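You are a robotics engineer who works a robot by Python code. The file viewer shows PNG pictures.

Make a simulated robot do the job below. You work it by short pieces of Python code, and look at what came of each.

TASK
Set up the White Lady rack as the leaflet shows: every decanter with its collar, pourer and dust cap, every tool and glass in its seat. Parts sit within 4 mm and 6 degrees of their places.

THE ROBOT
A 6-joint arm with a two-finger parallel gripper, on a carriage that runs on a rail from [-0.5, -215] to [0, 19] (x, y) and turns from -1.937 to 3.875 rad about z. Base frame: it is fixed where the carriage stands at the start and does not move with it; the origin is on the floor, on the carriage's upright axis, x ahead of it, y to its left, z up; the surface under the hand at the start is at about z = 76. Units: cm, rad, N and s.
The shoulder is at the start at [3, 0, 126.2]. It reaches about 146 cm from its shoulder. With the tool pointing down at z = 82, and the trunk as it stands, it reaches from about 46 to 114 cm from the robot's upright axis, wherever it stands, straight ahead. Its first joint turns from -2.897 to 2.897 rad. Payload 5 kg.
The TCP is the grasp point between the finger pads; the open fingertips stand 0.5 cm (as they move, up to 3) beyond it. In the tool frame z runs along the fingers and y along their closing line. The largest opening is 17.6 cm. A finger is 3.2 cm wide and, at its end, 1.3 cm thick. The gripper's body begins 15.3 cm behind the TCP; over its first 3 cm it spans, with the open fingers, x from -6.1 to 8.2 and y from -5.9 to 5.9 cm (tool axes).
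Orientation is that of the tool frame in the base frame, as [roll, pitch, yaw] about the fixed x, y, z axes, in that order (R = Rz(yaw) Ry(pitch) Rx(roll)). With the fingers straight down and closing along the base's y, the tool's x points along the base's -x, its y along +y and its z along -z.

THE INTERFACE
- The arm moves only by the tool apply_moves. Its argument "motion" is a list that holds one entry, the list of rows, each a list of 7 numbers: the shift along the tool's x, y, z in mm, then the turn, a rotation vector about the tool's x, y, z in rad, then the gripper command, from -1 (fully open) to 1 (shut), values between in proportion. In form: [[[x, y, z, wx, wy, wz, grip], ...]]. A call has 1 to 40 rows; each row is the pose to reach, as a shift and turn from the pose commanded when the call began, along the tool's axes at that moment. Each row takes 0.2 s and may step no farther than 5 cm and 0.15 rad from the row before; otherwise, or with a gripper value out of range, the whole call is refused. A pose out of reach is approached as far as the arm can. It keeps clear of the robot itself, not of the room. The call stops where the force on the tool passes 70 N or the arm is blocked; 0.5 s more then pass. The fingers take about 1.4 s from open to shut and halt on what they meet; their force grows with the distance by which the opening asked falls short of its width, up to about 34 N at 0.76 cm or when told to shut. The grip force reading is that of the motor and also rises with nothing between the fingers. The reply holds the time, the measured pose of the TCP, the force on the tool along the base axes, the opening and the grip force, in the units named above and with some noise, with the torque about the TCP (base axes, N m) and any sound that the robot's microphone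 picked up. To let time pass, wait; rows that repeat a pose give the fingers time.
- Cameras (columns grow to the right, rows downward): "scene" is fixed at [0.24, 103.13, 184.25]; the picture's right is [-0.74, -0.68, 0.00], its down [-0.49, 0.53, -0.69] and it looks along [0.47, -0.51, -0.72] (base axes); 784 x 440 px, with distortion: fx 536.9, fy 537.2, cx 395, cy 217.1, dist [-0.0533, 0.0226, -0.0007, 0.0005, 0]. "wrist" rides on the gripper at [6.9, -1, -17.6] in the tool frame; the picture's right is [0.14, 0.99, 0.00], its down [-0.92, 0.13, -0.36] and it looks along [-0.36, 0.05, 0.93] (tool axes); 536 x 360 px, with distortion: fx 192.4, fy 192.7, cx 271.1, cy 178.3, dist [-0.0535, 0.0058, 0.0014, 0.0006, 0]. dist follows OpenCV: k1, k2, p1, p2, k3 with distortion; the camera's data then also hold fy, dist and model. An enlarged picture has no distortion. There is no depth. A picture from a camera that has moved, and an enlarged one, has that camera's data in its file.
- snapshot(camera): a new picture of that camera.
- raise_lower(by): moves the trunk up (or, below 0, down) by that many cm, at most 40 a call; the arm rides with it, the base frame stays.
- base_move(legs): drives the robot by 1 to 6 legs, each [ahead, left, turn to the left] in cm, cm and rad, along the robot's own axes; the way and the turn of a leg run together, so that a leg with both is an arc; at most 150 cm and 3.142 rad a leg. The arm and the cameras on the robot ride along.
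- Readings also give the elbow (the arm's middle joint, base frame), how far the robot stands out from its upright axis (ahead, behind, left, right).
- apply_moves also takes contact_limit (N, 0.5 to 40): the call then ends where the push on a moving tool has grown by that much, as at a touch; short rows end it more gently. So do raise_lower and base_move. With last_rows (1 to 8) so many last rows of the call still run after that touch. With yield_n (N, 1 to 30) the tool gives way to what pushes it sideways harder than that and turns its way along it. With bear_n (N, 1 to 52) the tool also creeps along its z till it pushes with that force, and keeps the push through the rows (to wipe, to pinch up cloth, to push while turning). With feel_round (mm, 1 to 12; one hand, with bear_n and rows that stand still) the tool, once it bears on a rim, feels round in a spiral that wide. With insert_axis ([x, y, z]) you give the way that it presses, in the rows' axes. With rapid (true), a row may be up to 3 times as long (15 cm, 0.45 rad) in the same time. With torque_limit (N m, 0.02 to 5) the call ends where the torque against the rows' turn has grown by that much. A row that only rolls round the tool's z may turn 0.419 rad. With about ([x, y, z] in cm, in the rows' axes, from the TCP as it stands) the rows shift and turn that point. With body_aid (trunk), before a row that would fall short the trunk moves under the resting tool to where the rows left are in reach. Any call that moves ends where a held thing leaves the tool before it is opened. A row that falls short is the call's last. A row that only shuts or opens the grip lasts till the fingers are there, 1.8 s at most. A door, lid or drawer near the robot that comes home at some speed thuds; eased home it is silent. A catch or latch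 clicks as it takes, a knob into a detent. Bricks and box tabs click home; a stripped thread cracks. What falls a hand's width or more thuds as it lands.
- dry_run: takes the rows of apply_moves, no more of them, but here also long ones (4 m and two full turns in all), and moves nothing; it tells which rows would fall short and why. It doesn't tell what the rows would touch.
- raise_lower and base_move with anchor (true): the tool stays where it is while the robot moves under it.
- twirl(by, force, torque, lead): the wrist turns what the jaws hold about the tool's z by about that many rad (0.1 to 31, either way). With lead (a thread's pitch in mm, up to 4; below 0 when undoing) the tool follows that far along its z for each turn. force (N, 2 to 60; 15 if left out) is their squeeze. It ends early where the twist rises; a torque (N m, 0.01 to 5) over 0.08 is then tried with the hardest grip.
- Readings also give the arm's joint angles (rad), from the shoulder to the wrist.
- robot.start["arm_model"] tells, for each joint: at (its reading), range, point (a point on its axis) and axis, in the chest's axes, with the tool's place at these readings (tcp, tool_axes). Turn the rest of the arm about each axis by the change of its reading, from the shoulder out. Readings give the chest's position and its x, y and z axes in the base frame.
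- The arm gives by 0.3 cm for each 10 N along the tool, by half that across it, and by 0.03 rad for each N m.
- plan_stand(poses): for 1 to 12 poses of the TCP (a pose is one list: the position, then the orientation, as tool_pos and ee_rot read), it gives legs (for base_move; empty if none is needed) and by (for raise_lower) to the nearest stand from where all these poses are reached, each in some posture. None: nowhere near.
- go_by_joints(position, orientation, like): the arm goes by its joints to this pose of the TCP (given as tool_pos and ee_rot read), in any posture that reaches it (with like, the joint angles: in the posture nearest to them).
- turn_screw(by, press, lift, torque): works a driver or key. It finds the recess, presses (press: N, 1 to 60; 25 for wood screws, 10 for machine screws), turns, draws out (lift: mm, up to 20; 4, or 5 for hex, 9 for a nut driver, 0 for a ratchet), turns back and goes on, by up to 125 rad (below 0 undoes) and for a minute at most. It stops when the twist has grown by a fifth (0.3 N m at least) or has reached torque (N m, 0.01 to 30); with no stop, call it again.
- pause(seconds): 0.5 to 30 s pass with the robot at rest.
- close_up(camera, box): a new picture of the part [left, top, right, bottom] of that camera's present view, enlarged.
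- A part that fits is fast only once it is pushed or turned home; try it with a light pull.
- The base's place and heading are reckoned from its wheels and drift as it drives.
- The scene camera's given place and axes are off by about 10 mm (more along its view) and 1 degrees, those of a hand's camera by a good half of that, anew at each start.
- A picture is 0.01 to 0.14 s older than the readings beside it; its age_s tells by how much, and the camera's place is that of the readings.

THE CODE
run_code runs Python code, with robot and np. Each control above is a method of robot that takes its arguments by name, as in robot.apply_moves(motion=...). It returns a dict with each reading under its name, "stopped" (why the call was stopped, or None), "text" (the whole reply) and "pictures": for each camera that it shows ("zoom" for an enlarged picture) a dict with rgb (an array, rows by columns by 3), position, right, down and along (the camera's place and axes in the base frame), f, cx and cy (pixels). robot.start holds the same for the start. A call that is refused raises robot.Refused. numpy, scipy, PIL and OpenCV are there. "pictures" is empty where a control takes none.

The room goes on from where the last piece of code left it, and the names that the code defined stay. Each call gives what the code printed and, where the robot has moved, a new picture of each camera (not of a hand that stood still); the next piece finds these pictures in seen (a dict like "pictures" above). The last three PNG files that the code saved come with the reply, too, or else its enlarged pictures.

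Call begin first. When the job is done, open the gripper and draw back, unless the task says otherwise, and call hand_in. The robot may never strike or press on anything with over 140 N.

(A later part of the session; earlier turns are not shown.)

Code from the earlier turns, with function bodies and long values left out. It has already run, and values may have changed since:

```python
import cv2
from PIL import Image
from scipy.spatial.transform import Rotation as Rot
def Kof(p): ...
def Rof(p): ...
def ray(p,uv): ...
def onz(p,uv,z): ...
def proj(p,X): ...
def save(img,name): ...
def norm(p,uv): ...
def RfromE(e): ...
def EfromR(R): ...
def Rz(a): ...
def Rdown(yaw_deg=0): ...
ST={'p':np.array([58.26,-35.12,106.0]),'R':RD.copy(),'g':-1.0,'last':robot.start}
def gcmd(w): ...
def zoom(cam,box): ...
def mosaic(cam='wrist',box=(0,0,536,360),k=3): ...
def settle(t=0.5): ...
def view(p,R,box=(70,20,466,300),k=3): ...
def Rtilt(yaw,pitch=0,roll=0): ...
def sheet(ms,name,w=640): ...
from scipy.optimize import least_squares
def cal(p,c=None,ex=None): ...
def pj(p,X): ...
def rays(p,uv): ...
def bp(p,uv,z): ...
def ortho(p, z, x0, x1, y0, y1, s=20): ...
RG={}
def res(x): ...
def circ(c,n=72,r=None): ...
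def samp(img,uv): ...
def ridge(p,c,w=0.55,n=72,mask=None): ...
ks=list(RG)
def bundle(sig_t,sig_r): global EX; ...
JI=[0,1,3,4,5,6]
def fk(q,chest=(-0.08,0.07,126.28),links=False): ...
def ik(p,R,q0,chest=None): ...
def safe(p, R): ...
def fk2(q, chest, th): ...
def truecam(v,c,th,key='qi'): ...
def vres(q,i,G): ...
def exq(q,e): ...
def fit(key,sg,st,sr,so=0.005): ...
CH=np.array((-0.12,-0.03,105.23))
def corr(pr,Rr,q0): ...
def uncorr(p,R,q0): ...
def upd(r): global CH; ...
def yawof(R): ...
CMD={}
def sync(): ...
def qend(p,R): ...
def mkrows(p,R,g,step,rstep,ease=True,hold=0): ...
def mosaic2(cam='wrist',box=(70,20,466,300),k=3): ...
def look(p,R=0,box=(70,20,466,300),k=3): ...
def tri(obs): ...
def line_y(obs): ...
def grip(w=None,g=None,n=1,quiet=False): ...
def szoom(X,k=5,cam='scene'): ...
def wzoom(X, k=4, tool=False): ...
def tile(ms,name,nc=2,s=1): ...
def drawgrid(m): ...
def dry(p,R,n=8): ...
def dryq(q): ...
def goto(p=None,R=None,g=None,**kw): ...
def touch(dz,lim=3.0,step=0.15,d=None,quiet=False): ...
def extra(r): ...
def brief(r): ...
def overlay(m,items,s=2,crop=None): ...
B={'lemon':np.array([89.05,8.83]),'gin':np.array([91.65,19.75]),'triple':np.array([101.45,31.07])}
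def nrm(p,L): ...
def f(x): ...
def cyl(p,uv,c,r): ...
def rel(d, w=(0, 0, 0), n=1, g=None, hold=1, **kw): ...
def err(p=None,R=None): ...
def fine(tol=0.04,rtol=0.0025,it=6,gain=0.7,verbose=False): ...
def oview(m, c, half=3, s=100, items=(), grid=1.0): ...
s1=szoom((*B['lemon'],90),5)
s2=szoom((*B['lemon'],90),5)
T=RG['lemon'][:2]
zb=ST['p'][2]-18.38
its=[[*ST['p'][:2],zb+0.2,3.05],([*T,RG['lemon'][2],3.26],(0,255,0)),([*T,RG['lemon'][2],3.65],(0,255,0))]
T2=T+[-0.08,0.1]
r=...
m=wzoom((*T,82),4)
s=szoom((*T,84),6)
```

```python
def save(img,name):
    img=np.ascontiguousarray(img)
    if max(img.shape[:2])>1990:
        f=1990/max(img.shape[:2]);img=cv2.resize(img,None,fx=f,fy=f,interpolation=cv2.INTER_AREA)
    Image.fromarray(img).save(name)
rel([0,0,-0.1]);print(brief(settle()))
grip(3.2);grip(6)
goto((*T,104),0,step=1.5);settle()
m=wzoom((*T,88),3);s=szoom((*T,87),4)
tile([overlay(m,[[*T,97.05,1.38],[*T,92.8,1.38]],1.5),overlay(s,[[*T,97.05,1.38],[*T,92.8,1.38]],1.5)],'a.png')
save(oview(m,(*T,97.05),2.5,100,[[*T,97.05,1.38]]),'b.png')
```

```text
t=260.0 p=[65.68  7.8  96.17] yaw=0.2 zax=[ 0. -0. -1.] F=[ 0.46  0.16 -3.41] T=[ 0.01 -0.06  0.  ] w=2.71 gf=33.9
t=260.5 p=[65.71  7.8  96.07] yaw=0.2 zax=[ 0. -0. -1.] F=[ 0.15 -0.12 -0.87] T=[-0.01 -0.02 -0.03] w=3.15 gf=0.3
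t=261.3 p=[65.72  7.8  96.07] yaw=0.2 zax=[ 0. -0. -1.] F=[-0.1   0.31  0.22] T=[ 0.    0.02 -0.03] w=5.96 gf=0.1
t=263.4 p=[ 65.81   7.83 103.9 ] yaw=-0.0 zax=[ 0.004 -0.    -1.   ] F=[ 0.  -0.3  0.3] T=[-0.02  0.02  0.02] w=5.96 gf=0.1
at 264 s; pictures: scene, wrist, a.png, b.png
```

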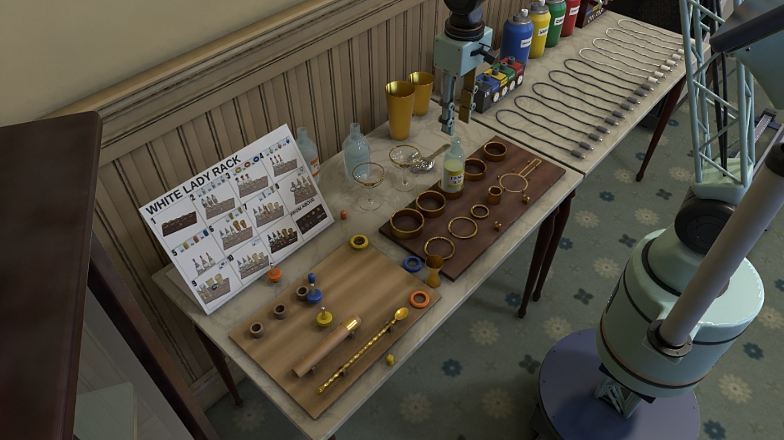

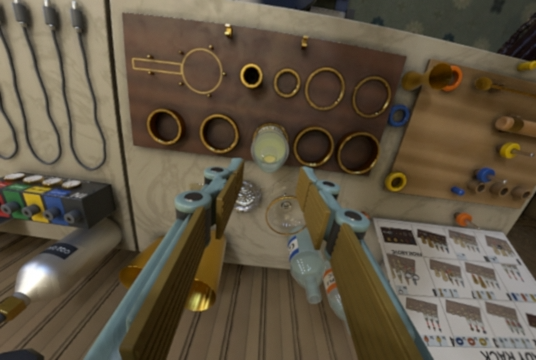

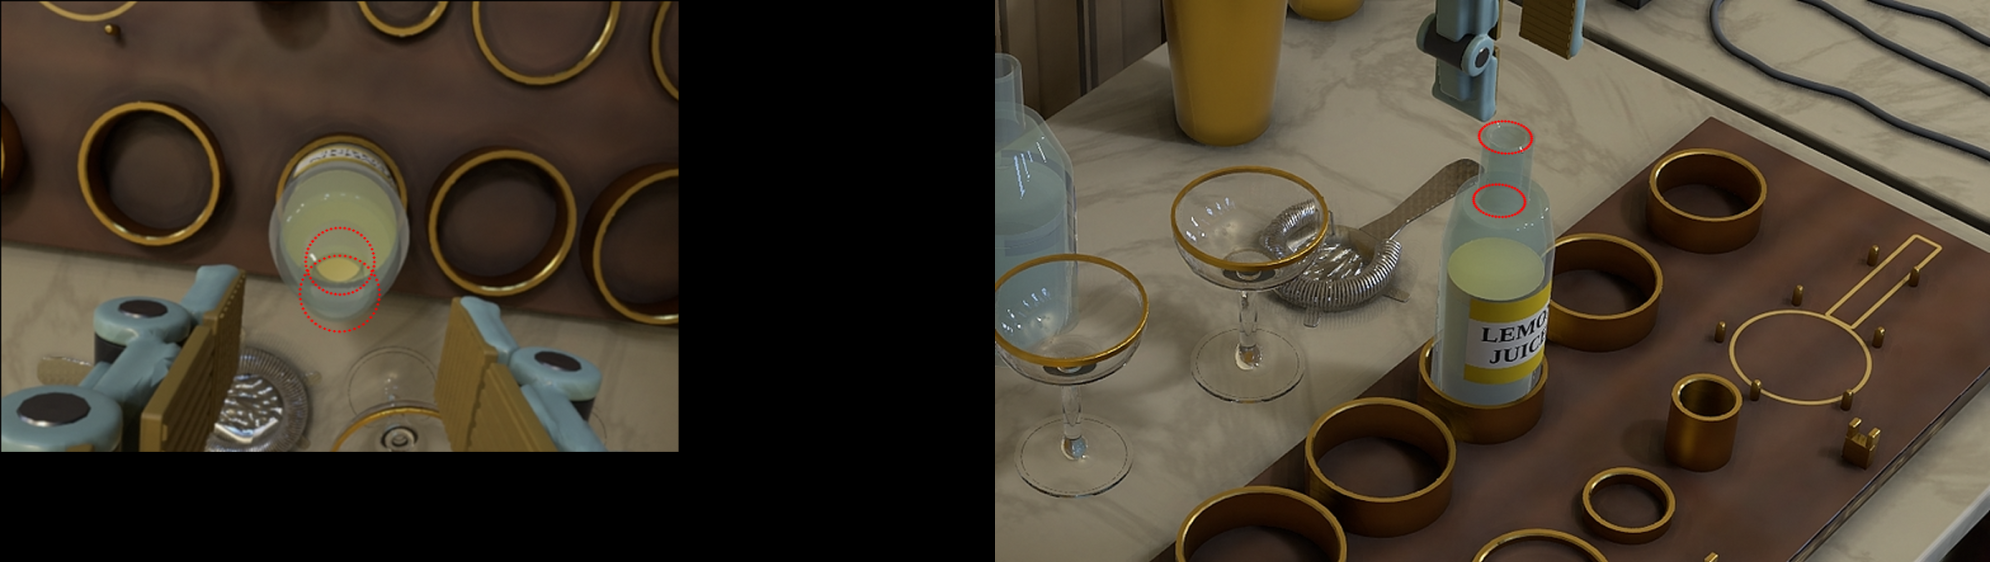

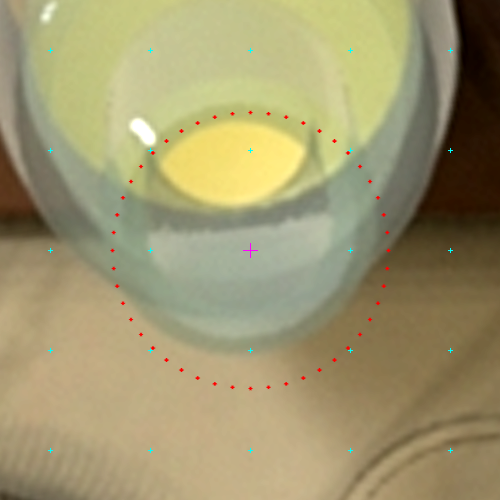

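```python
goto((62,-8,104),0,quiet=True);goto((60,-10,86),0,quiet=True);settle()
def wz(): 
    z=zoom('wrist',(204,95,338,185));return z
def shift(a,b):
    A=cv2.cvtColor(a['rgb'],cv2.COLOR_RGB2GRAY).astype(np.float32);Bm=cv2.cvtColor(b['rgb'],cv2.COLOR_RGB2GRAY).astype(np.float32)
    mk=np.zeros(A.shape,np.uint8);mk[10:220,150:400]=1
    M=np.eye(2,3,dtype=np.float32)
    T_=A[10:230,140:410]
    r=cv2.matchTemplate(Bm[0:260,110:440],A[25:215,150:400],cv2.TM_CCOEFF_NORMED);j,i=np.unravel_index(r.argmax(),r.shape)
    dy=(r[j-1,i]-r[j+1,i])/(2*(r[j-1,i]-2*r[j,i]+r[j+1,i]));dx=(r[j,i-1]-r[j,i+1])/(2*(r[j,i-1]-2*r[j,i]+r[j,i+1]))
    return np.array([i+dx-40,j+dy-25])
ref=mosaic2('wrist',(204,95,338,185),4);z0=wz();u0=np.array([275,120.]);X0=bp(ref,u0,78.0)
Xt0=ST['R'].T@(X0-ST['p']);c0=CMD['p'].copy();p0=ST['p'].copy()
save(z0['rgb'],'a.png')
def rec():
    d=shift(z0,wz());vis=X0-bp(ref,u0+d,78.0)
    Xn=ST['p']+ST['R']@Xt0
    print('cmd',(CMD['p']-c0).round(2),'tcp',(ST['p']-p0).round(2),'read@plate',(Xn-X0).round(2),'vis',vis[:2].round(2),'w',(err()[1]*1000).round(0),np.array(ST['last']['joint angles'])[JI])
for d in [(0.04,0,0)]*7+[(-0.04,0,0)]*7+[(0,0.04,0)]*6+[(0,-0.04,0)]*6:
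    rel(d,hold=2);rec()
```

```text
cmd [0.04 0.   0.  ] tcp [0. 0. 0.] read@plate [ 0. -0.  0.] vis [-0.01  0.  ] w [4. 7. 6.] [ 0.171  0.499  2.238 -0.014  0.407 -0.155]
cmd [0.08 0.   0.  ] tcp [0. 0. 0.] read@plate [ 0. -0.  0.] vis [-0.01  0.  ] w [4. 7. 6.] [ 0.171  0.499  2.238 -0.014  0.407 -0.155]
cmd [0.12 0.   0.  ] tcp [-0.04 -0.06  0.24] read@plate [-0.04 -0.06  0.24] vis [0.04 0.04] w [4. 7. 6.] [ 0.169  0.497  2.236 -0.014  0.408 -0.154]
cmd [0.16 0.   0.  ] tcp [-0.    0.02  0.15] read@plate [-0.    0.02  0.15] vis [0.11 0.04] w [4. 7. 6.] [ 0.169  0.499  2.234 -0.014  0.41  -0.154]
cmd [0.2 0.  0. ] tcp [0.26 0.09 0.19] read@plate [0.26 0.09 0.19] vis [0.18 0.09] w [4. 7. 6.] [ 0.168  0.499  2.232 -0.014  0.41  -0.152]
cmd [0.24 0.   0.  ] tcp [ 0.22 -0.01  0.23] read@plate [ 0.22 -0.01  0.23] vis [0.26 0.03] w [4. 7. 6.] [ 0.169  0.497  2.231 -0.014  0.414 -0.155]
cmd [0.28 0.   0.  ] tcp [ 0.23 -0.01  0.23] read@plate [ 0.23 -0.01  0.23] vis [0.26 0.03] w [4. 7. 6.] [ 0.169  0.497  2.231 -0.014  0.414 -0.154]
cmd [0.24 0.   0.  ] tcp [0.24 0.04 0.13] read@plate [0.24 0.04 0.13] vis [0.25 0.03] w [4. 7. 6.] [ 0.169  0.499  2.231 -0.014  0.412 -0.154]
cmd [0.2 0.  0. ] tcp [0.24 0.04 0.13] read@plate [0.24 0.04 0.13] vis [0.25 0.02] w [4. 7. 6.] [ 0.169  0.499  2.231 -0.014  0.412 -0.154]
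cmd [0.16 0.   0.  ] tcp [ 0.1  -0.02  0.18] read@plate [ 0.1  -0.02  0.18] vis [ 0.17 -0.05] w [4. 7. 6.] [ 0.171  0.499  2.232 -0.014  0.41  -0.155]
cmd [0.12 0.   0.  ] tcp [ 0.09 -0.02  0.19] read@plate [ 0.09 -0.02  0.19] vis [ 0.17 -0.05] w [4. 7. 6.] [ 0.171  0.499  2.232 -0.014  0.412 -0.155]
cmd [0.08 0.   0.  ] tcp [0.09 0.01 0.25] read@plate [0.09 0.01 0.25] vis [0.11 0.02] w [4. 7. 6.] [ 0.169  0.497  2.234 -0.014  0.41  -0.154]
cmd [0.04 0.   0.  ] tcp [-0.08  0.05  0.3 ] read@plate [-0.08  0.05  0.3 ] vis [ 0.04 -0.05] w [4. 7. 6.] [ 0.171  0.497  2.236 -0.014  0.408 -0.157]
cmd [0. 0. 0.] tcp [-0.07  0.05  0.3 ] read@plate [-0.07  0.05  0.3 ] vis [ 0.03 -0.04] w [4. 7. 6.] [ 0.171  0.497  2.236 -0.014  0.41  -0.155]
cmd [0.   0.04 0.  ] tcp [-0.07  0.05  0.3 ] read@plate [-0.07  0.05  0.3 ] vis [ 0.03 -0.05] w [4. 7. 6.] [ 0.171  0.497  2.236 -0.014  0.41  -0.155]
cmd [0.   0.08 0.  ] tcp [-0.05  0.02  0.27] read@plate [-0.05  0.02  0.27] vis [-0.04  0.03] w [4. 7. 6.] [ 0.169  0.497  2.238 -0.014  0.408 -0.155]
cmd [0.   0.12 0.  ] tcp [0.17 0.09 0.08] read@plate [0.17 0.09 0.08] vis [0.04 0.1 ] w [4. 7. 6.] [ 0.168  0.497  2.236 -0.014  0.41  -0.154]
cmd [0.   0.16 0.  ] tcp [-0.03  0.22  0.27] read@plate [-0.03  0.22  0.27] vis [0.05 0.23] w [4. 7. 6.] [ 0.166  0.497  2.236 -0.016  0.408 -0.15 ]
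cmd [0.  0.2 0. ] tcp [0.02 0.25 0.46] read@plate [0.02 0.25 0.46] vis [0.07 0.23] w [4. 7. 6.] [ 0.166  0.496  2.236 -0.014  0.412 -0.152]
cmd [0.   0.24 0.  ] tcp [-0.01  0.27  0.26] read@plate [-0.01  0.27  0.26] vis [0.05 0.23] w [4. 7. 6.] [ 0.166  0.497  2.236 -0.014  0.408 -0.152]
cmd [0.  0.2 0. ] tcp [-0.01  0.27  0.26] read@plate [-0.01  0.27  0.26] vis [0.05 0.24] w [4. 7. 6.] [ 0.166  0.497  2.236 -0.014  0.408 -0.152]
cmd [0.   0.16 0.  ] tcp [-0.06  0.16  0.19] read@plate [-0.06  0.16  0.19] vis [-0.02  0.16] w [4. 7. 6.] [ 0.168  0.497  2.238 -0.014  0.408 -0.154]
cmd [0.   0.12 0.  ] tcp [-0.07 -0.05  0.28] read@plate [-0.07 -0.05  0.28] vis [-0.03  0.03] w [4. 7. 6.] [ 0.169  0.497  2.238 -0.014  0.408 -0.155]
cmd [0.   0.08 0.  ] tcp [-0.07 -0.05  0.28] read@plate [-0.07 -0.05  0.28] vis [-0.03  0.02] w [4. 7. 6.] [ 0.169  0.497  2.238 -0.014  0.408 -0.155]
cmd [0.   0.04 0.  ] tcp [-0.07 -0.05  0.28] read@plate [-0.07 -0.05  0.28] vis [-0.03  0.02] w [4. 7. 6.] [ 0.169  0.497  2.238 -0.014  0.408 -0.155]
cmd [0. 0. 0.] tcp [-0.07 -0.05  0.28] read@plate [-0.07 -0.05  0.28] vis [-0.03  0.02] w [4. 7. 6.] [ 0.169  0.497  2.238 -0.014  0.408 -0.155]
at 286 s; pictures: scene, wrist, a.png
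```

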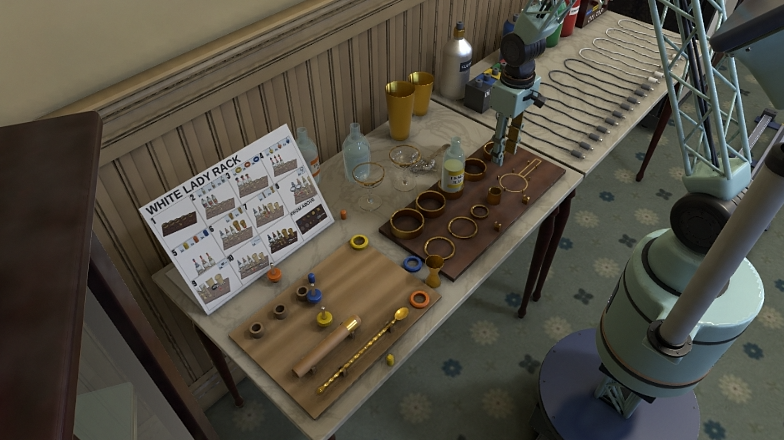

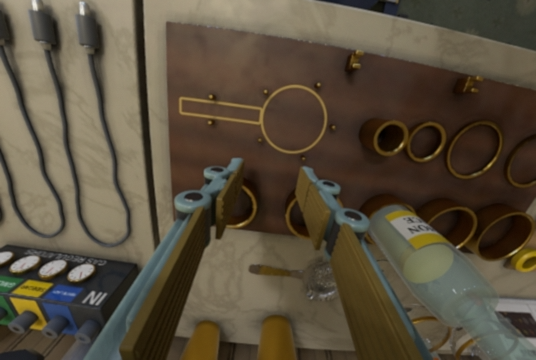

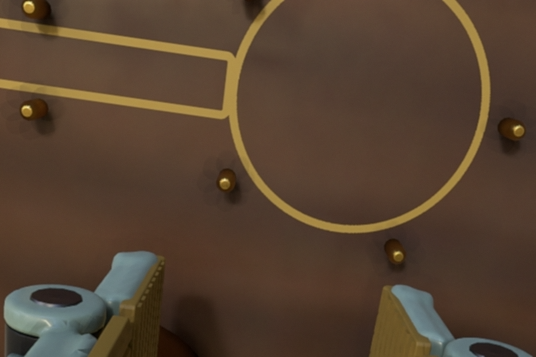

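```python
def skew(v): return np.array([[0,-v[2],v[1]],[v[2],0,-v[0]],[-v[1],v[0],0]])
def lg(R): return Rot.from_matrix(R).as_rotvec()
def ex_(w): return Rot.from_rotvec(w).as_matrix()
KF={'P':np.diag([0.1**2]*3+[0.005**2]*3),'pl':ST['pr'].copy(),'Rl':ST['Rr'].copy(),'q':None}
def kobs(y,H,s):
    P=KF['P'];K=P@H.T@np.linalg.inv(H@P@H.T+np.eye(3)*s*s);x=K@y
    KF['P']=(np.eye(6)-K@H)@P;CMD['p']=CMD['p']+x[:3];CMD['R']=ex_(x[3:])@CMD['R']
HP=np.c_[np.eye(3),np.zeros((3,3))];HR=np.c_[np.zeros((3,3)),np.eye(3)]
def upd(r,free=True):
    global CH
    ST['last']=r;pr=np.array(r['tool_pos'],float);Rr=RfromE(r['ee_rot']);ST['pr'],ST['Rr']=pr,Rr
    if np.linalg.norm(np.array(r['chest position'])-CH)>0.4: CH=np.array(r['chest position']);print('chest now',CH)
    q=np.array(r['joint angles']);pj_,Rj=fk(q,CH);Rj=Rot.from_matrix(Rj).as_matrix()
    fp=np.linalg.norm(pr-KF['pl'])>0.035;fr=np.linalg.norm(lg(Rr@KF['Rl'].T))>0.0016
    fq=KF['q'] is None or np.abs(q-KF['q']).max()>0.004
    if free:
        if fp or KF['P'][:3,:3].trace()>0.1:
            y=pr-CMD['p']
            if np.linalg.norm(y)>0.45: KF['P'][:3,:3]+=np.outer(y,y)*0.5
            kobs(y,HP,0.085)
        if fr: kobs(lg(Rr@CMD['R'].T),HR,0.003)
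        if fq: kobs(lg(Rj@CMD['R'].T),HR,0.0025);KF['q']=q
    KF['pl'],KF['Rl']=pr,Rr
    pe=CMD['p']+(0.35 if free else 0.8)*(pr-CMD['p'])
    Re=ex_(0.4*lg(Rj@CMD['R'].T)+0.25*lg(Rr@CMD['R'].T))@CMD['R']
    ST['p'],ST['R'],ST['q']=corr(pe,Re,q);return r
def predict(d,w):
    F=np.eye(6);F[:3,3:]=-skew(d);L=np.linalg.norm(d);a=np.linalg.norm(w)
    KF['P']=F@KF['P']@F.T+np.diag([(0.008+0.001*L)**2]*2+[(0.02+0.001*L)**2]+[(0.0002+0.0005*a)**2]*3)
def sendrows(rows,**kw):
    ST['g']=rows[-1][6]
    r=robot.apply_moves(motion=[[[float(x) for x in ro] for ro in rows]],**kw)
    R0=CMD['R'];d=R0@np.array(rows[-1][:3])/10;w=R0@np.array(rows[-1][3:6])
    short=r['stopped'] or any('reach' in e for e in extra(r));soft='bear_n' in kw or 'yield_n' in kw or 'about' in kw
    if soft or (short and np.linalg.norm(w)>0.02):
        CMD['p']=np.array(r['tool_pos'],float);CMD['R']=Rot.from_matrix(fk(r['joint angles'],CH)[1]).as_matrix();KF['P']=np.diag([0.12**2]*3+[0.003**2]*3)
    elif short:
        L=np.linalg.norm(d);u=d/L if L>1e-6 else np.array([0,0,1.]);a=(np.array(r['tool_pos'])-CMD['p'])@u
        CMD['p']=CMD['p']+u*a;predict(u*a,w*0);KF['P'][:3,:3]+=np.outer(u,u)*0.3**2+np.eye(3)*0.04**2
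    else:
        CMD['p']=CMD['p']+d;CMD['R']=ex_(w)@R0;predict(d,w)
    upd(r)
    if short or soft: ST['tp']=ST['p'].copy()
    if extra(r): print('   >>',extra(r))
    return r
def goto(p=None,R=None,g=None,step=4.0,rstep=0.14,ease=True,hold=0,quiet=False,check=True,allow=False,**kw):
    p=ST['tp'].copy() if p is None else np.array(p,float)
    if R is None: R=ST['tR'].copy()
    if np.isscalar(R): R=Rdown(R)
    if g is None: g=ST['g']
    if check and (np.linalg.norm(p-ST['p'])>4 or Rot.from_matrix(ST['R'].T@R).magnitude()>0.15):
        ok,info=safe(p,R)
        if not ok: raise RuntimeError('unsafe path %s'%(info,))
        t=dry(p,R,10)
        if not t.startswith('every'): raise RuntimeError(t)
    rows,pr,Rr=mkrows(p,R,g,step,rstep,ease,hold)
    if len(rows)>40:
        pm=(ST['p']+p)/2; Rm=ST['R']@ex_(lg(ST['R'].T@R)/2)
        r=goto(pm,Rm,g,step,rstep,ease,0,True,False,allow,**kw)
        if r['stopped']: return r
        return goto(p,R,g,step,rstep,ease,hold,quiet,False,allow,**kw)
    ST['tp']=p.copy();ST['tR']=R.copy()
    r=sendrows(rows,**kw)
    if not quiet or r['stopped']: print(brief(r))
    if not allow:
        if any('reach' in e for e in extra(r)): raise RuntimeError('fell short')
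        if r['stopped'] and 'contact_limit' not in kw: raise RuntimeError('stopped: %s'%r['stopped'])
    return r
def rel(d,w=(0,0,0),n=1,g=None,hold=1,**kw):
    if g is None: g=ST['g']
    R0=CMD['R'];dt=R0.T@np.array(d,float);wt=R0.T@np.array(w,float)
    ST['tp']=ST['tp']+np.array(d,float);ST['tR']=ex_(w)@ST['tR']
    return sendrows([list(dt*10*a)+list(wt*a)+[g] for a in list(np.arange(1,n+1)/n)+[1]*hold],**kw)
def grip(w=None,g=None,n=1,quiet=False):
    if g is None: g=gcmd(w)
    r=sendrows([[0,0,0,0,0,0,g]]*n);KF['P'][2,2]+=0.05**2
    if not quiet: print(brief(r))
    return r
def fine():
    settle();goto(hold=2,quiet=True);e,w=err();print('fine e',e,'w',w*1000,'sd',np.sqrt(np.diag(KF['P']))[:3])
def settle(t=0.5): return upd(robot.pause(seconds=t))
goto((60,-10,92),0);goto((62,-8,106),0);goto((*RG['lemon'][:2],106),0);goto((*RG['lemon'][:2],102),0);fine();settle()
m=wzoom((*T,88),3)
def ringoff(m,ks_):
    for k in ks_:
        o=ridge(m,RG[k]); 
        if len(o)<15: continue
        X=bp(m,o[:,:2],RG[k][2]);s=least_squares(lambda x:np.linalg.norm(X[:,:2]-x[:2],axis=1)-x[2],RG[k][[0,1,3]],loss='soft_l1',f_scale=0.02)
        print(k,len(o),(s.x-RG[k][[0,1,3]]).round(3))
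ringoff(m,['tinL','triple','jig'])
tile([oview(m,(*T,96.95),2.5,100,[[*T,96.95,1.38]]),oview(m,(*T,80.85),5,50,[[*T,80.85,3.26],[*T,80.85,3.65]])],'a.png')
```

```text
t=287.2 p=[59.96 -9.86 91.94] yaw=-0.2 zax=[ 0.006 -0.003 -1.   ] F=[-0.1 -0.7 -0.5] T=[ 0.02  0.   -0.01] w=5.96 gf=0.0
t=288.9 p=[ 62.03  -8.02 105.93] yaw=-0.2 zax=[ 0.004 -0.    -1.   ] F=[ 0.7  0.2 -0.1] T=[-0.05  0.01 -0.01] w=5.96 gf=0.1
t=290.7 p=[ 65.87   7.61 106.  ] yaw=0.2 zax=[-0.003 -0.002 -1.   ] F=[ 0.4 -0.3  0.7] T=[0.   0.02 0.  ] w=5.96 gf=0.0
t=291.5 p=[ 65.93   7.72 101.98] yaw=0.1 zax=[-0.004  0.002 -1.   ] F=[0.1 0.1 0.6] T=[-0.04 -0.03  0.01] w=5.96 gf=0.0
fine e [ 0.007 -0.006  0.018] w [-1.146 -2.661 -2.295] sd [0.04  0.039 0.046]
tinL 72 [-0.072  0.06  -0.009]
triple 67 [-0.099  0.007 -0.011]
jig 19 [-0.016  0.019 -0.027]
at 293 s; pictures: scene, wrist, a.png
```

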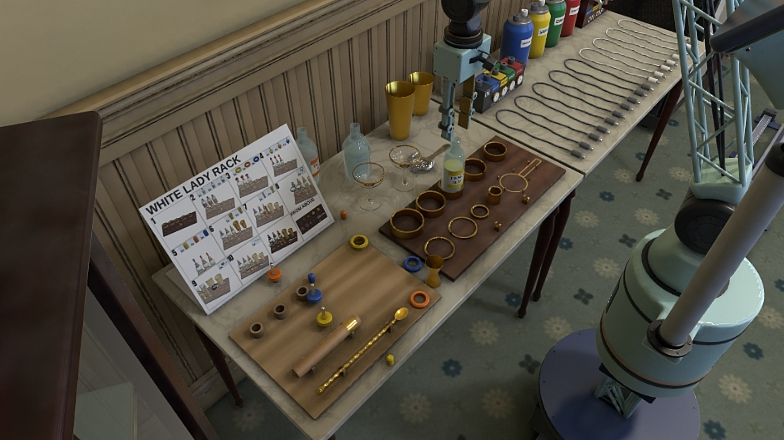

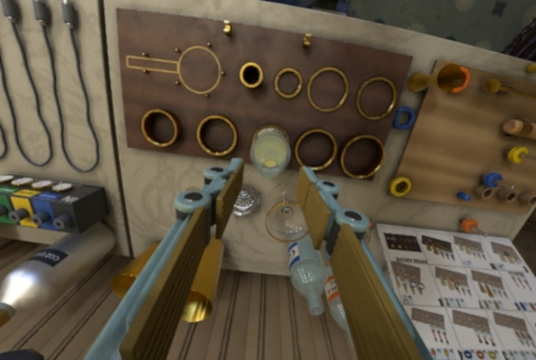

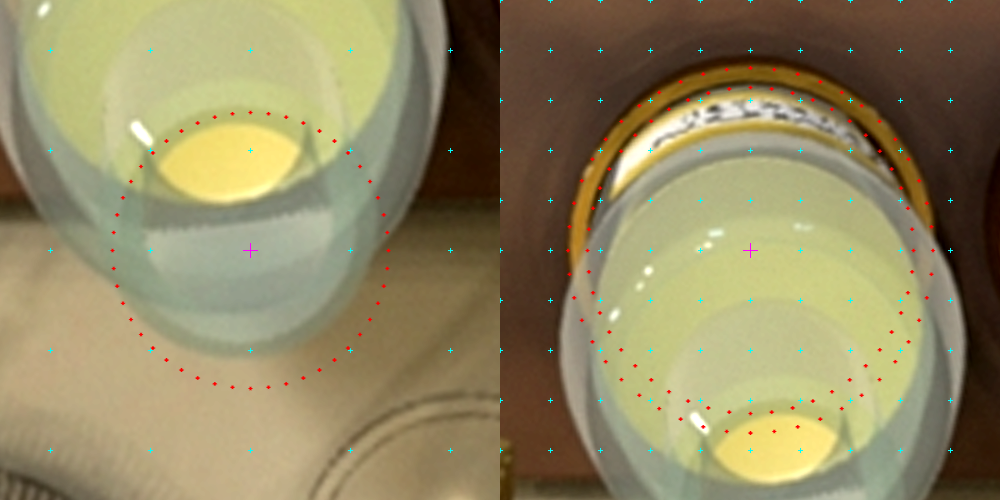

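```python
goto((*T,110),0,g=gcmd(7),quiet=True);goto((*B['gin'],110),90,quiet=True);goto((*B['gin'],100),90,step=2);fine()
m=wzoom((*B['gin'],95.55),4)
tile([m,oview(m,(*B['gin'],95.55),2.5,100,[[*B['gin'],95.55,1.38]])],'a.png')
```

```text
t=300.2 p=[ 91.73  19.78 100.09] yaw=90.0 zax=[-0.003 -0.    -1.   ] F=[ 0.7 -0.8  0.7] T=[-0.02  0.02  0.01] w=6.95 gf=0.0
fine e [-0.003 -0.01  -0.005] w [-4.161  3.214 -0.469] sd [0.039 0.039 0.046]
at 301 s; pictures: scene, wrist, a.png
```

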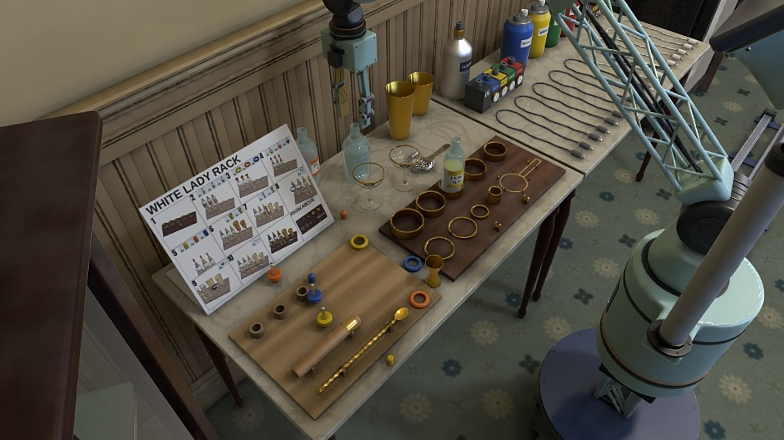

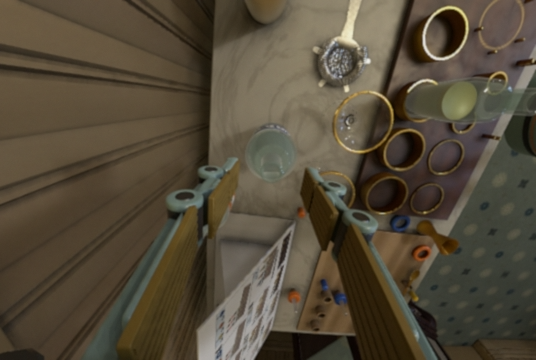

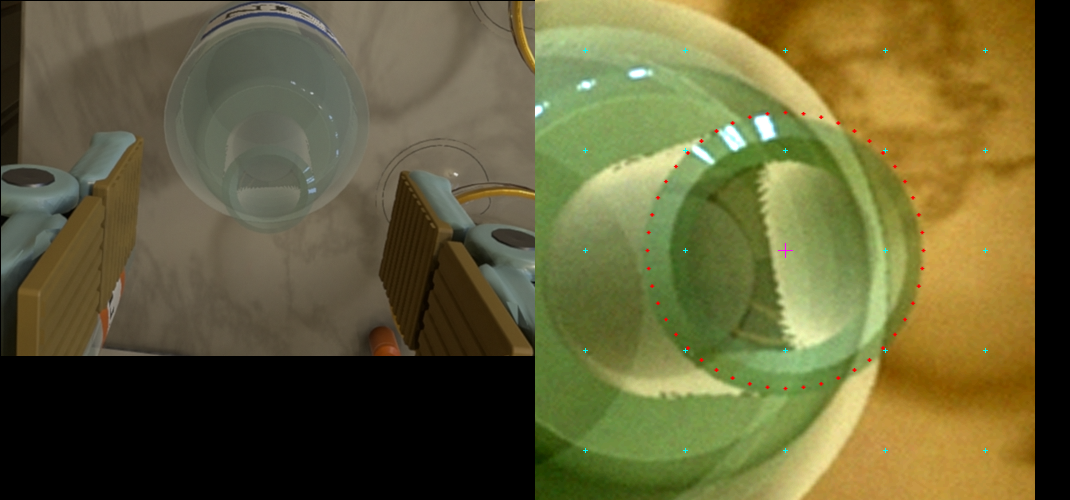

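```python
Bg=B['gin']+[0.04,-0.03]
r=goto((*Bg,94.75),step=1.2,contact_limit=6);assert not r['stopped'];fine()
grip(3.3,quiet=True);grip(g=1);r=settle();print(brief(r));zg=ST['p'][2]
assert 2.5<r['grip_width']<2.9
goto((*Bg,97),step=0.6,quiet=True);r=settle(1.0);print(brief(r))
assert r['mean force'][2]<-3
goto((*Bg,111),step=2.5,quiet=True)
T=RG['gin'][:2]
goto((*T,111),0,step=2.5,rstep=0.12,quiet=True)
goto((*T,99.6),0,step=2);fine();print(brief(settle()))
zb=ST['p'][2]-18.2
m=wzoom((*T,82),3);s=szoom((*T,84),6)
ringoff(m,['cA','cB','triple','gin'])
its=[[*ST['p'][:2],zb+0.3,3.9],([*T,RG['gin'][2],4.14],(0,255,0)),([*T,RG['gin'][2],4.54],(0,255,0))]
save(overlay(m,its,2.5),'a.png');save(overlay(s,its),'b.png')
```

```text
t=304.1 p=[91.73 19.68 94.72] yaw=90.0 zax=[ 0.002  0.004 -1.   ] F=[-0.6 -0.2  0.4] T=[ 0.02 -0.03  0.02] w=6.95 gf=0.0
fine e [-0.026  0.028  0.007] w [-3.701  2.381 -0.315] sd [0.035 0.035 0.044]
t=306.9 p=[91.71 19.74 94.69] yaw=90.1 zax=[-0.003  0.    -1.   ] F=[-0.75  0.17  0.25] T=[-0.01 -0.01  0.  ] w=2.80 gf=33.5
t=307.4 p=[91.71 19.74 94.69] yaw=90.1 zax=[-0.003  0.    -1.   ] F=[-0.99 -0.21  0.03] T=[-0.01  0.03  0.01] w=2.80 gf=33.4
t=309.8 p=[91.75 19.73 96.99] yaw=90.0 zax=[-0.002 -0.    -1.   ] F=[-0.08 -0.23 -5.38] T=[ 0.02  0.   -0.01] w=2.80 gf=34.0
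t=318.7 p=[66.04 26.82 99.57] yaw=-0.0 zax=[ 0.004 -0.001 -1.   ] F=[-0.1 -0.4 -5.6] T=[ 0.04  0.05 -0.01] w=2.80 gf=33.7
fine e [-0.042 -0.073 -0.067] w [0.12  3.731 0.071] sd [0.038 0.039 0.046]
t=320.4 p=[66.04 26.95 99.66] yaw=0.0 zax=[ 0.004 -0.    -1.   ] F=[-0.35  0.24 -6.06] T=[-0.02  0.04  0.02] w=2.80 gf=33.5
cA 18 [-0.126  0.107 -0.037]
cB 30 [-0.142  0.049 -0.029]
triple 72 [-0.218  0.102 -0.01 ]
gin 38 [-0.17   0.061  0.043]
at 320 s; pictures: scene, wrist, a.png, b.png
```

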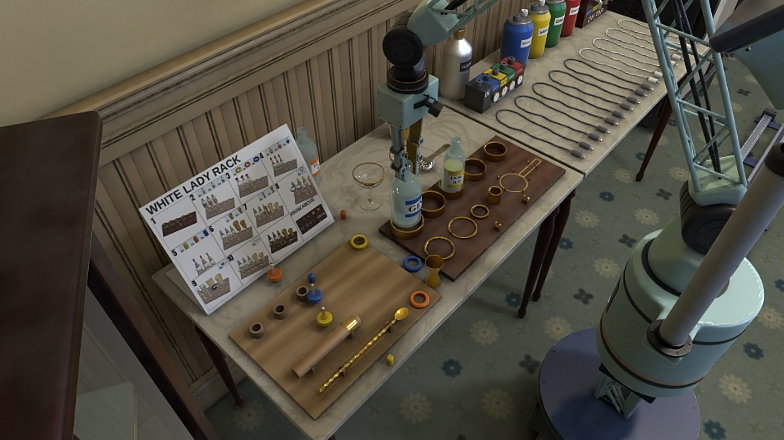

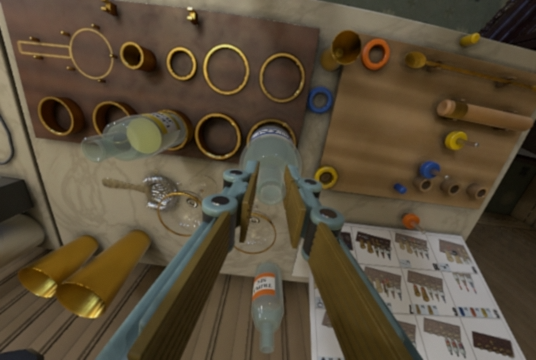

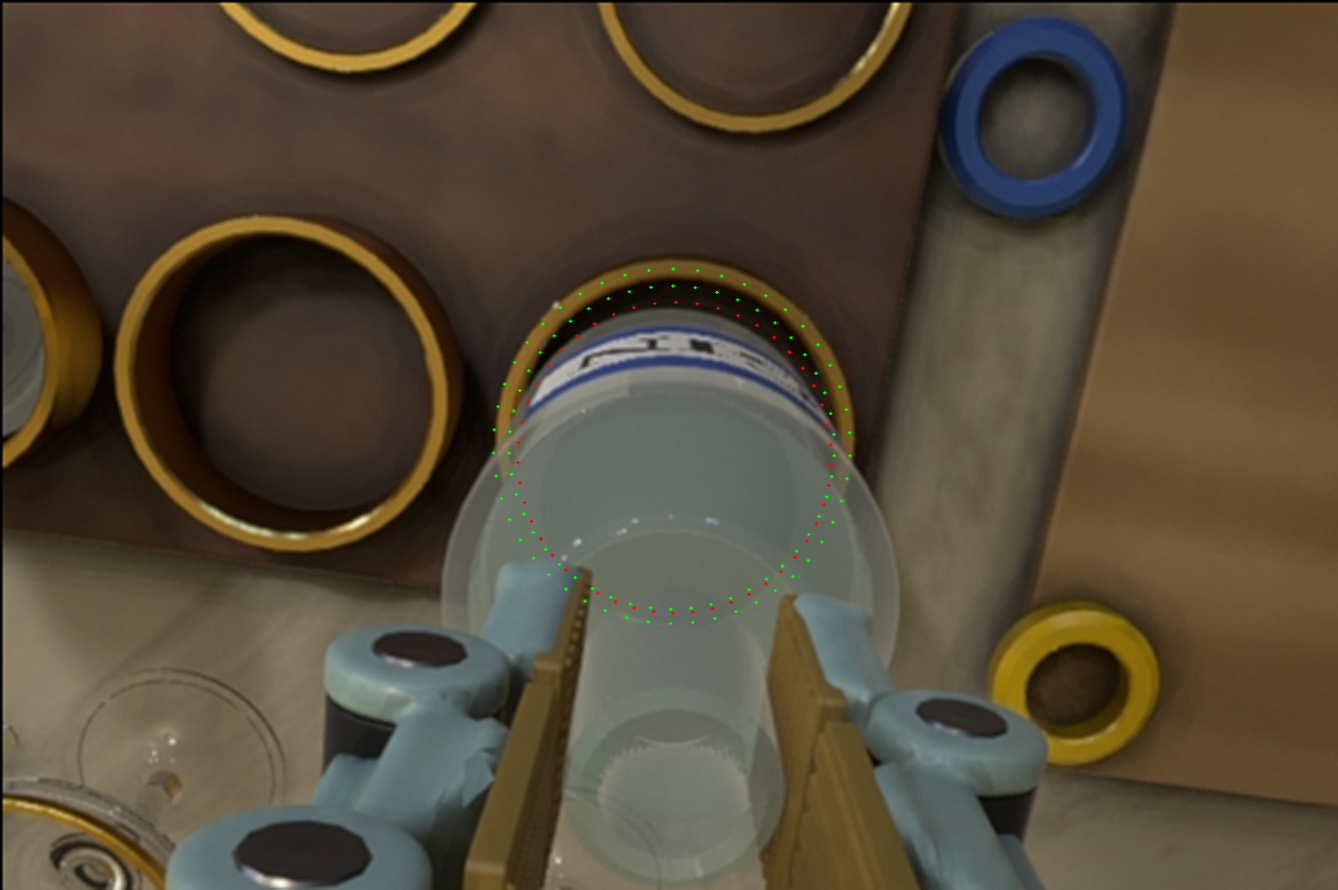

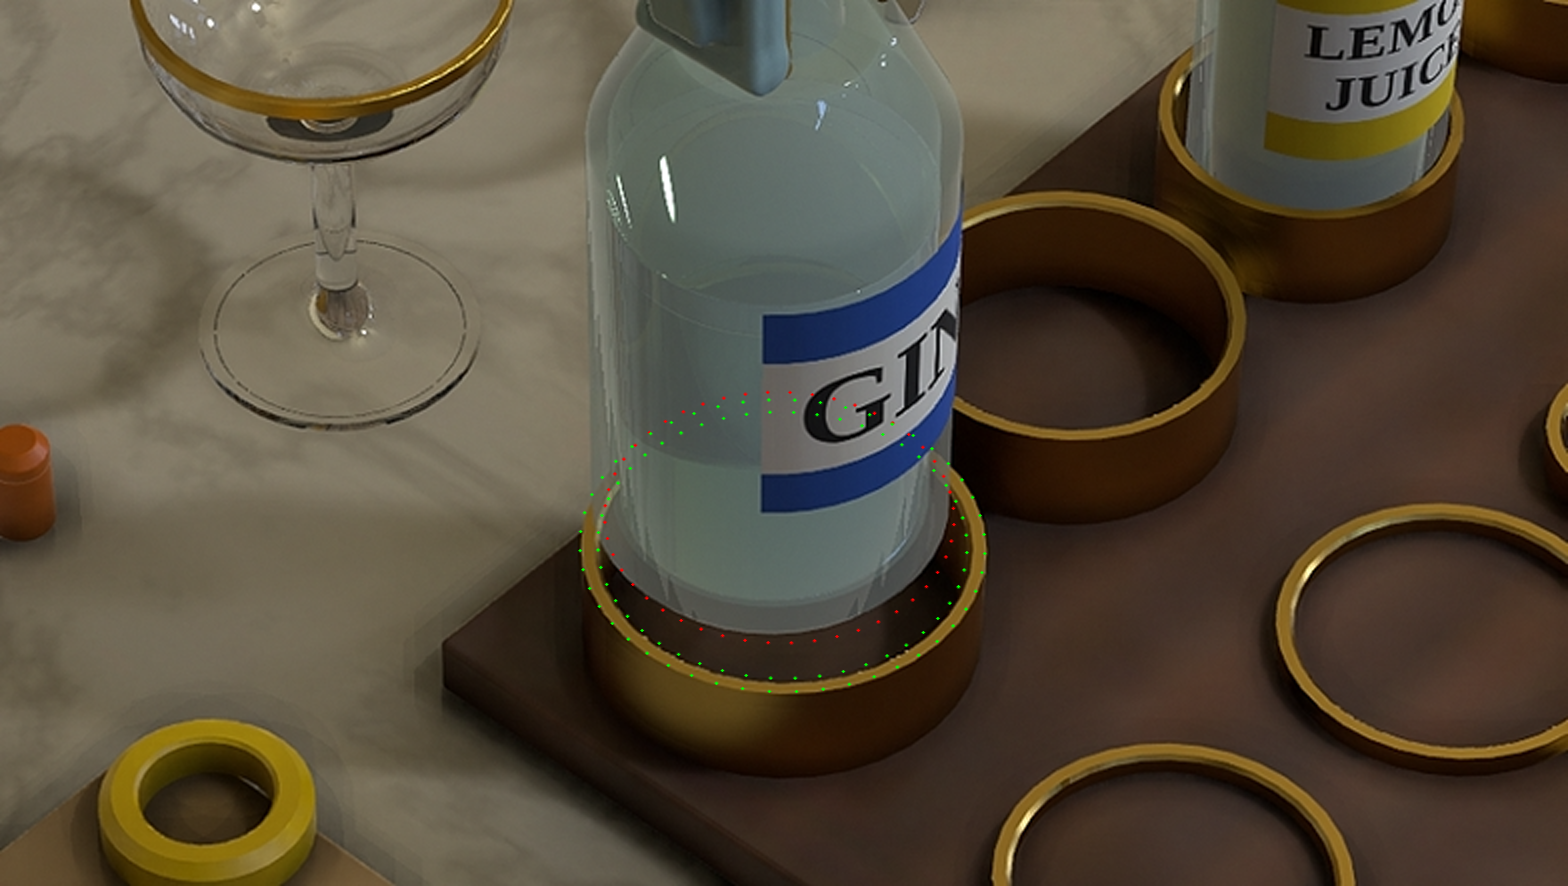

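```python
rel([-0.3,0.08,0],hold=2)
T2=ST['tp'][:2].copy()
r=goto((*T2,96.8),step=0.2,ease=False,contact_limit=2.5);settle()
m=wzoom((*T,82),3);s=szoom((*T,84),6)
ringoff(m,['cA','cB','triple','gin'])
its=[([*T,RG['gin'][2],4.14],(0,255,0)),[*T,88.7,3.93],[*T,97.6,1.4]]
save(overlay(m,its,2.5),'a.png');save(overlay(s,its),'b.png')
```

```text
t=324.7 p=[65.69 26.94 96.81] yaw=0.0 zax=[-0.003  0.001 -1.   ] F=[ 0.1  0.1 -5.8] T=[0.01 0.   0.02] w=2.80 gf=33.7
cB 24 [ 0.139  0.185 -0.043]
triple 72 [ 0.038  0.216 -0.001]
gin 35 [0.162 0.193 0.096]
at 325 s; pictures: scene, wrist, a.png, b.png
```

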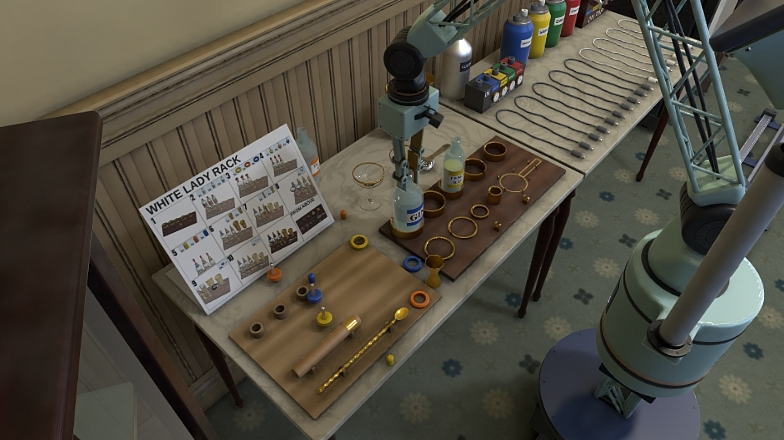

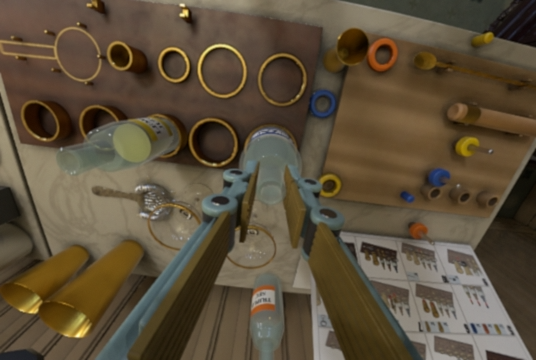

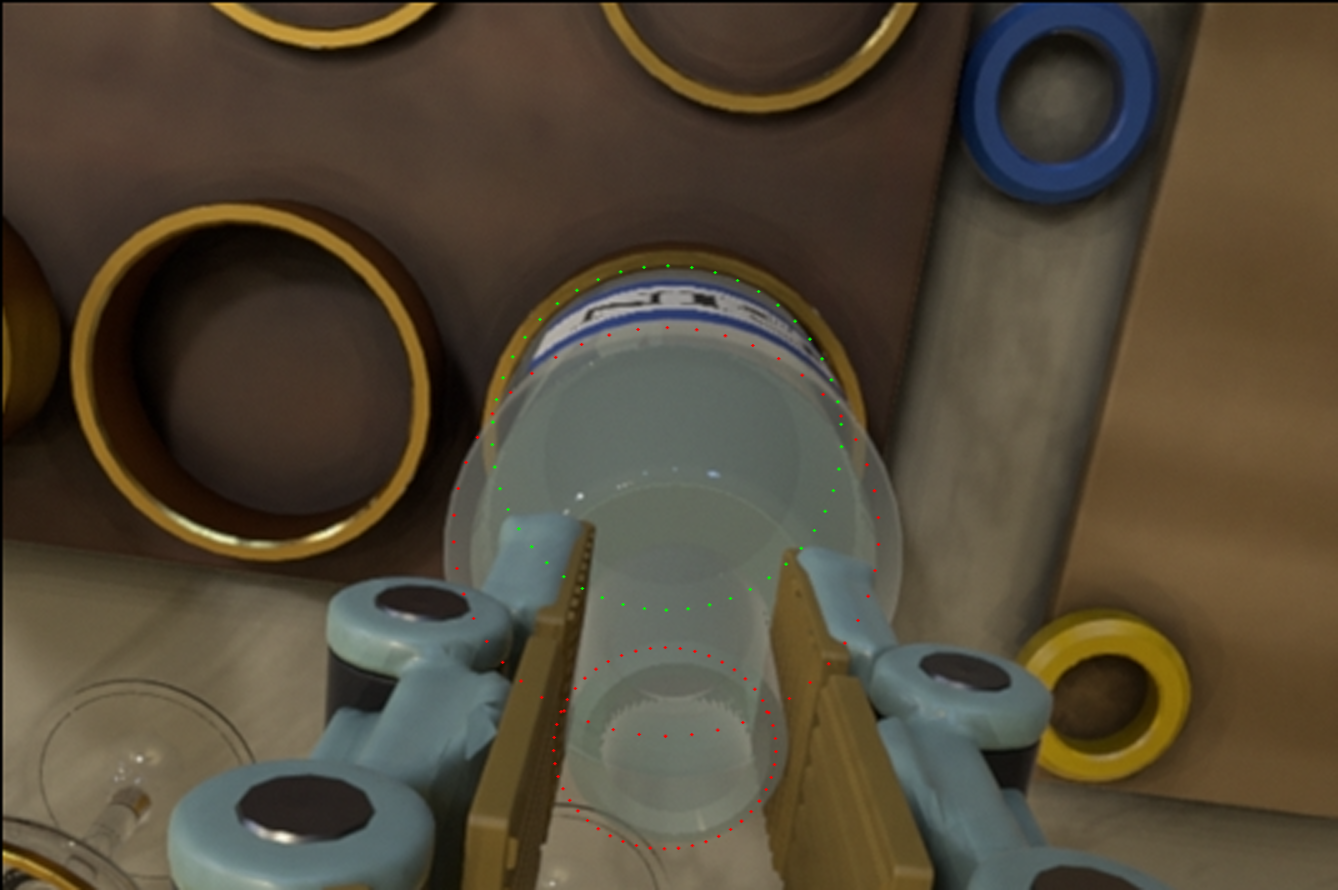

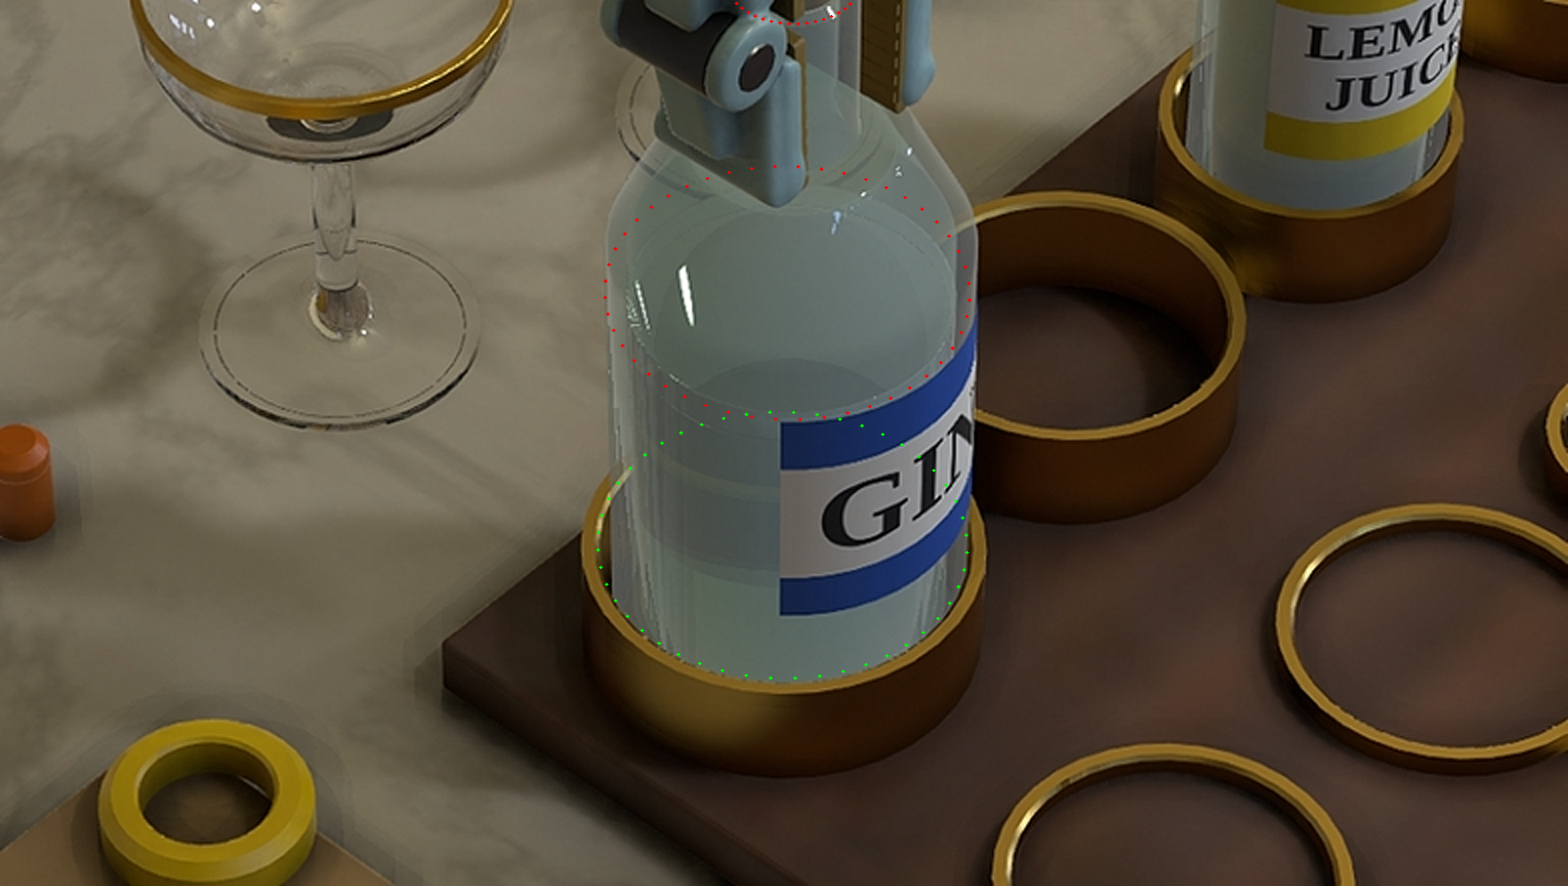

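```python
rel([0.12,0.03,0],hold=2)
r=touch(1.2,lim=3.5,step=0.1);print(brief(settle()))
rel([0,0,-0.12]);print(brief(settle()))
grip(3.2);grip(6,quiet=True)
goto((*T,104),0,step=1.5);settle()
def refpose(m,ks_=None,quiet=False):
    ks_=ks_ or ks;q=m
    for it in range(2):
        D={k:ridge(q,RG[k],mask=m.get('mask')) for k in ks_};D={k:o for k,o in D.items() if len(o)>=15}
        def f(e):
            qq=exq(m,e)
            return np.r_[np.concatenate([(np.linalg.norm(bp(qq,o[:,:2],RG[k][2])[:,:2]-RG[k][:2],axis=1)-RG[k][3])/0.05 for k,o in D.items()]),e[:3]/0.1,e[3:]/0.003]
        s=least_squares(f,np.zeros(6),loss='soft_l1',f_scale=1.0,x_scale='jac');q=exq(m,s.x)
    if not quiet: print('refpose',{k:len(o) for k,o in D.items()},s.x[:3],s.x[3:]*1000,'med',np.median(np.abs(s.fun))*0.05)
    return q
m=refpose(mosaic2('wrist',(110,30,430,230),3),['tinL','triple','str','mud','jig','cA','cB'])
tile([oview(m,(*T,96.95),2.5,100,[[*T,96.95,1.38]]),oview(m,(*T,80.85),5,50,[[*T,80.85,4.14],[*T,80.85,4.54]])],'a.png')
```

```text
t=328.0 p=[65.79 27.03 96.24] yaw=0.0 zax=[-0.004  0.001 -1.   ] F=[ 0.9  0.  -6. ] T=[ 0.04 -0.01  0.01] w=2.80 gf=33.7 STOP:stopped in row 8: the force on the tool changed by as much as was asked; th
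t=328.5 p=[65.79 27.02 96.24] yaw=0.1 zax=[-0.004  0.001 -1.   ] F=[ 0.08 -0.49 -5.18] T=[-0.01  0.01  0.  ] w=2.80 gf=33.7
t=329.5 p=[65.74 26.96 96.24] yaw=0.0 zax=[-0.     0.002 -1.   ] F=[-0.52  0.4  -2.88] T=[ 0.21  0.11 -0.01] w=2.80 gf=34.0
t=330.3 p=[65.66 26.96 96.21] yaw=0.1 zax=[-0.001  0.002 -1.   ] F=[-0.39  0.17 -0.59] T=[-0.02  0.    0.03] w=3.25 gf=0.1
t=333.0 p=[ 65.99  26.83 103.84] yaw=0.1 zax=[ 0.001  0.002 -1.   ] F=[ 0.9 -0.9  0.1] T=[ 0.01  0.02 -0.02] w=6.04 gf=0.2
refpose {'tinL': 55, 'triple': 72, 'str': 39, 'mud': 58, 'jig': 72, 'cA': 72, 'cB': 72} [-0.011  0.033 -0.079] [-2.468 -3.239 -1.39 ] med 0.014182276074125033
at 334 s; pictures: scene, wrist, a.png
```

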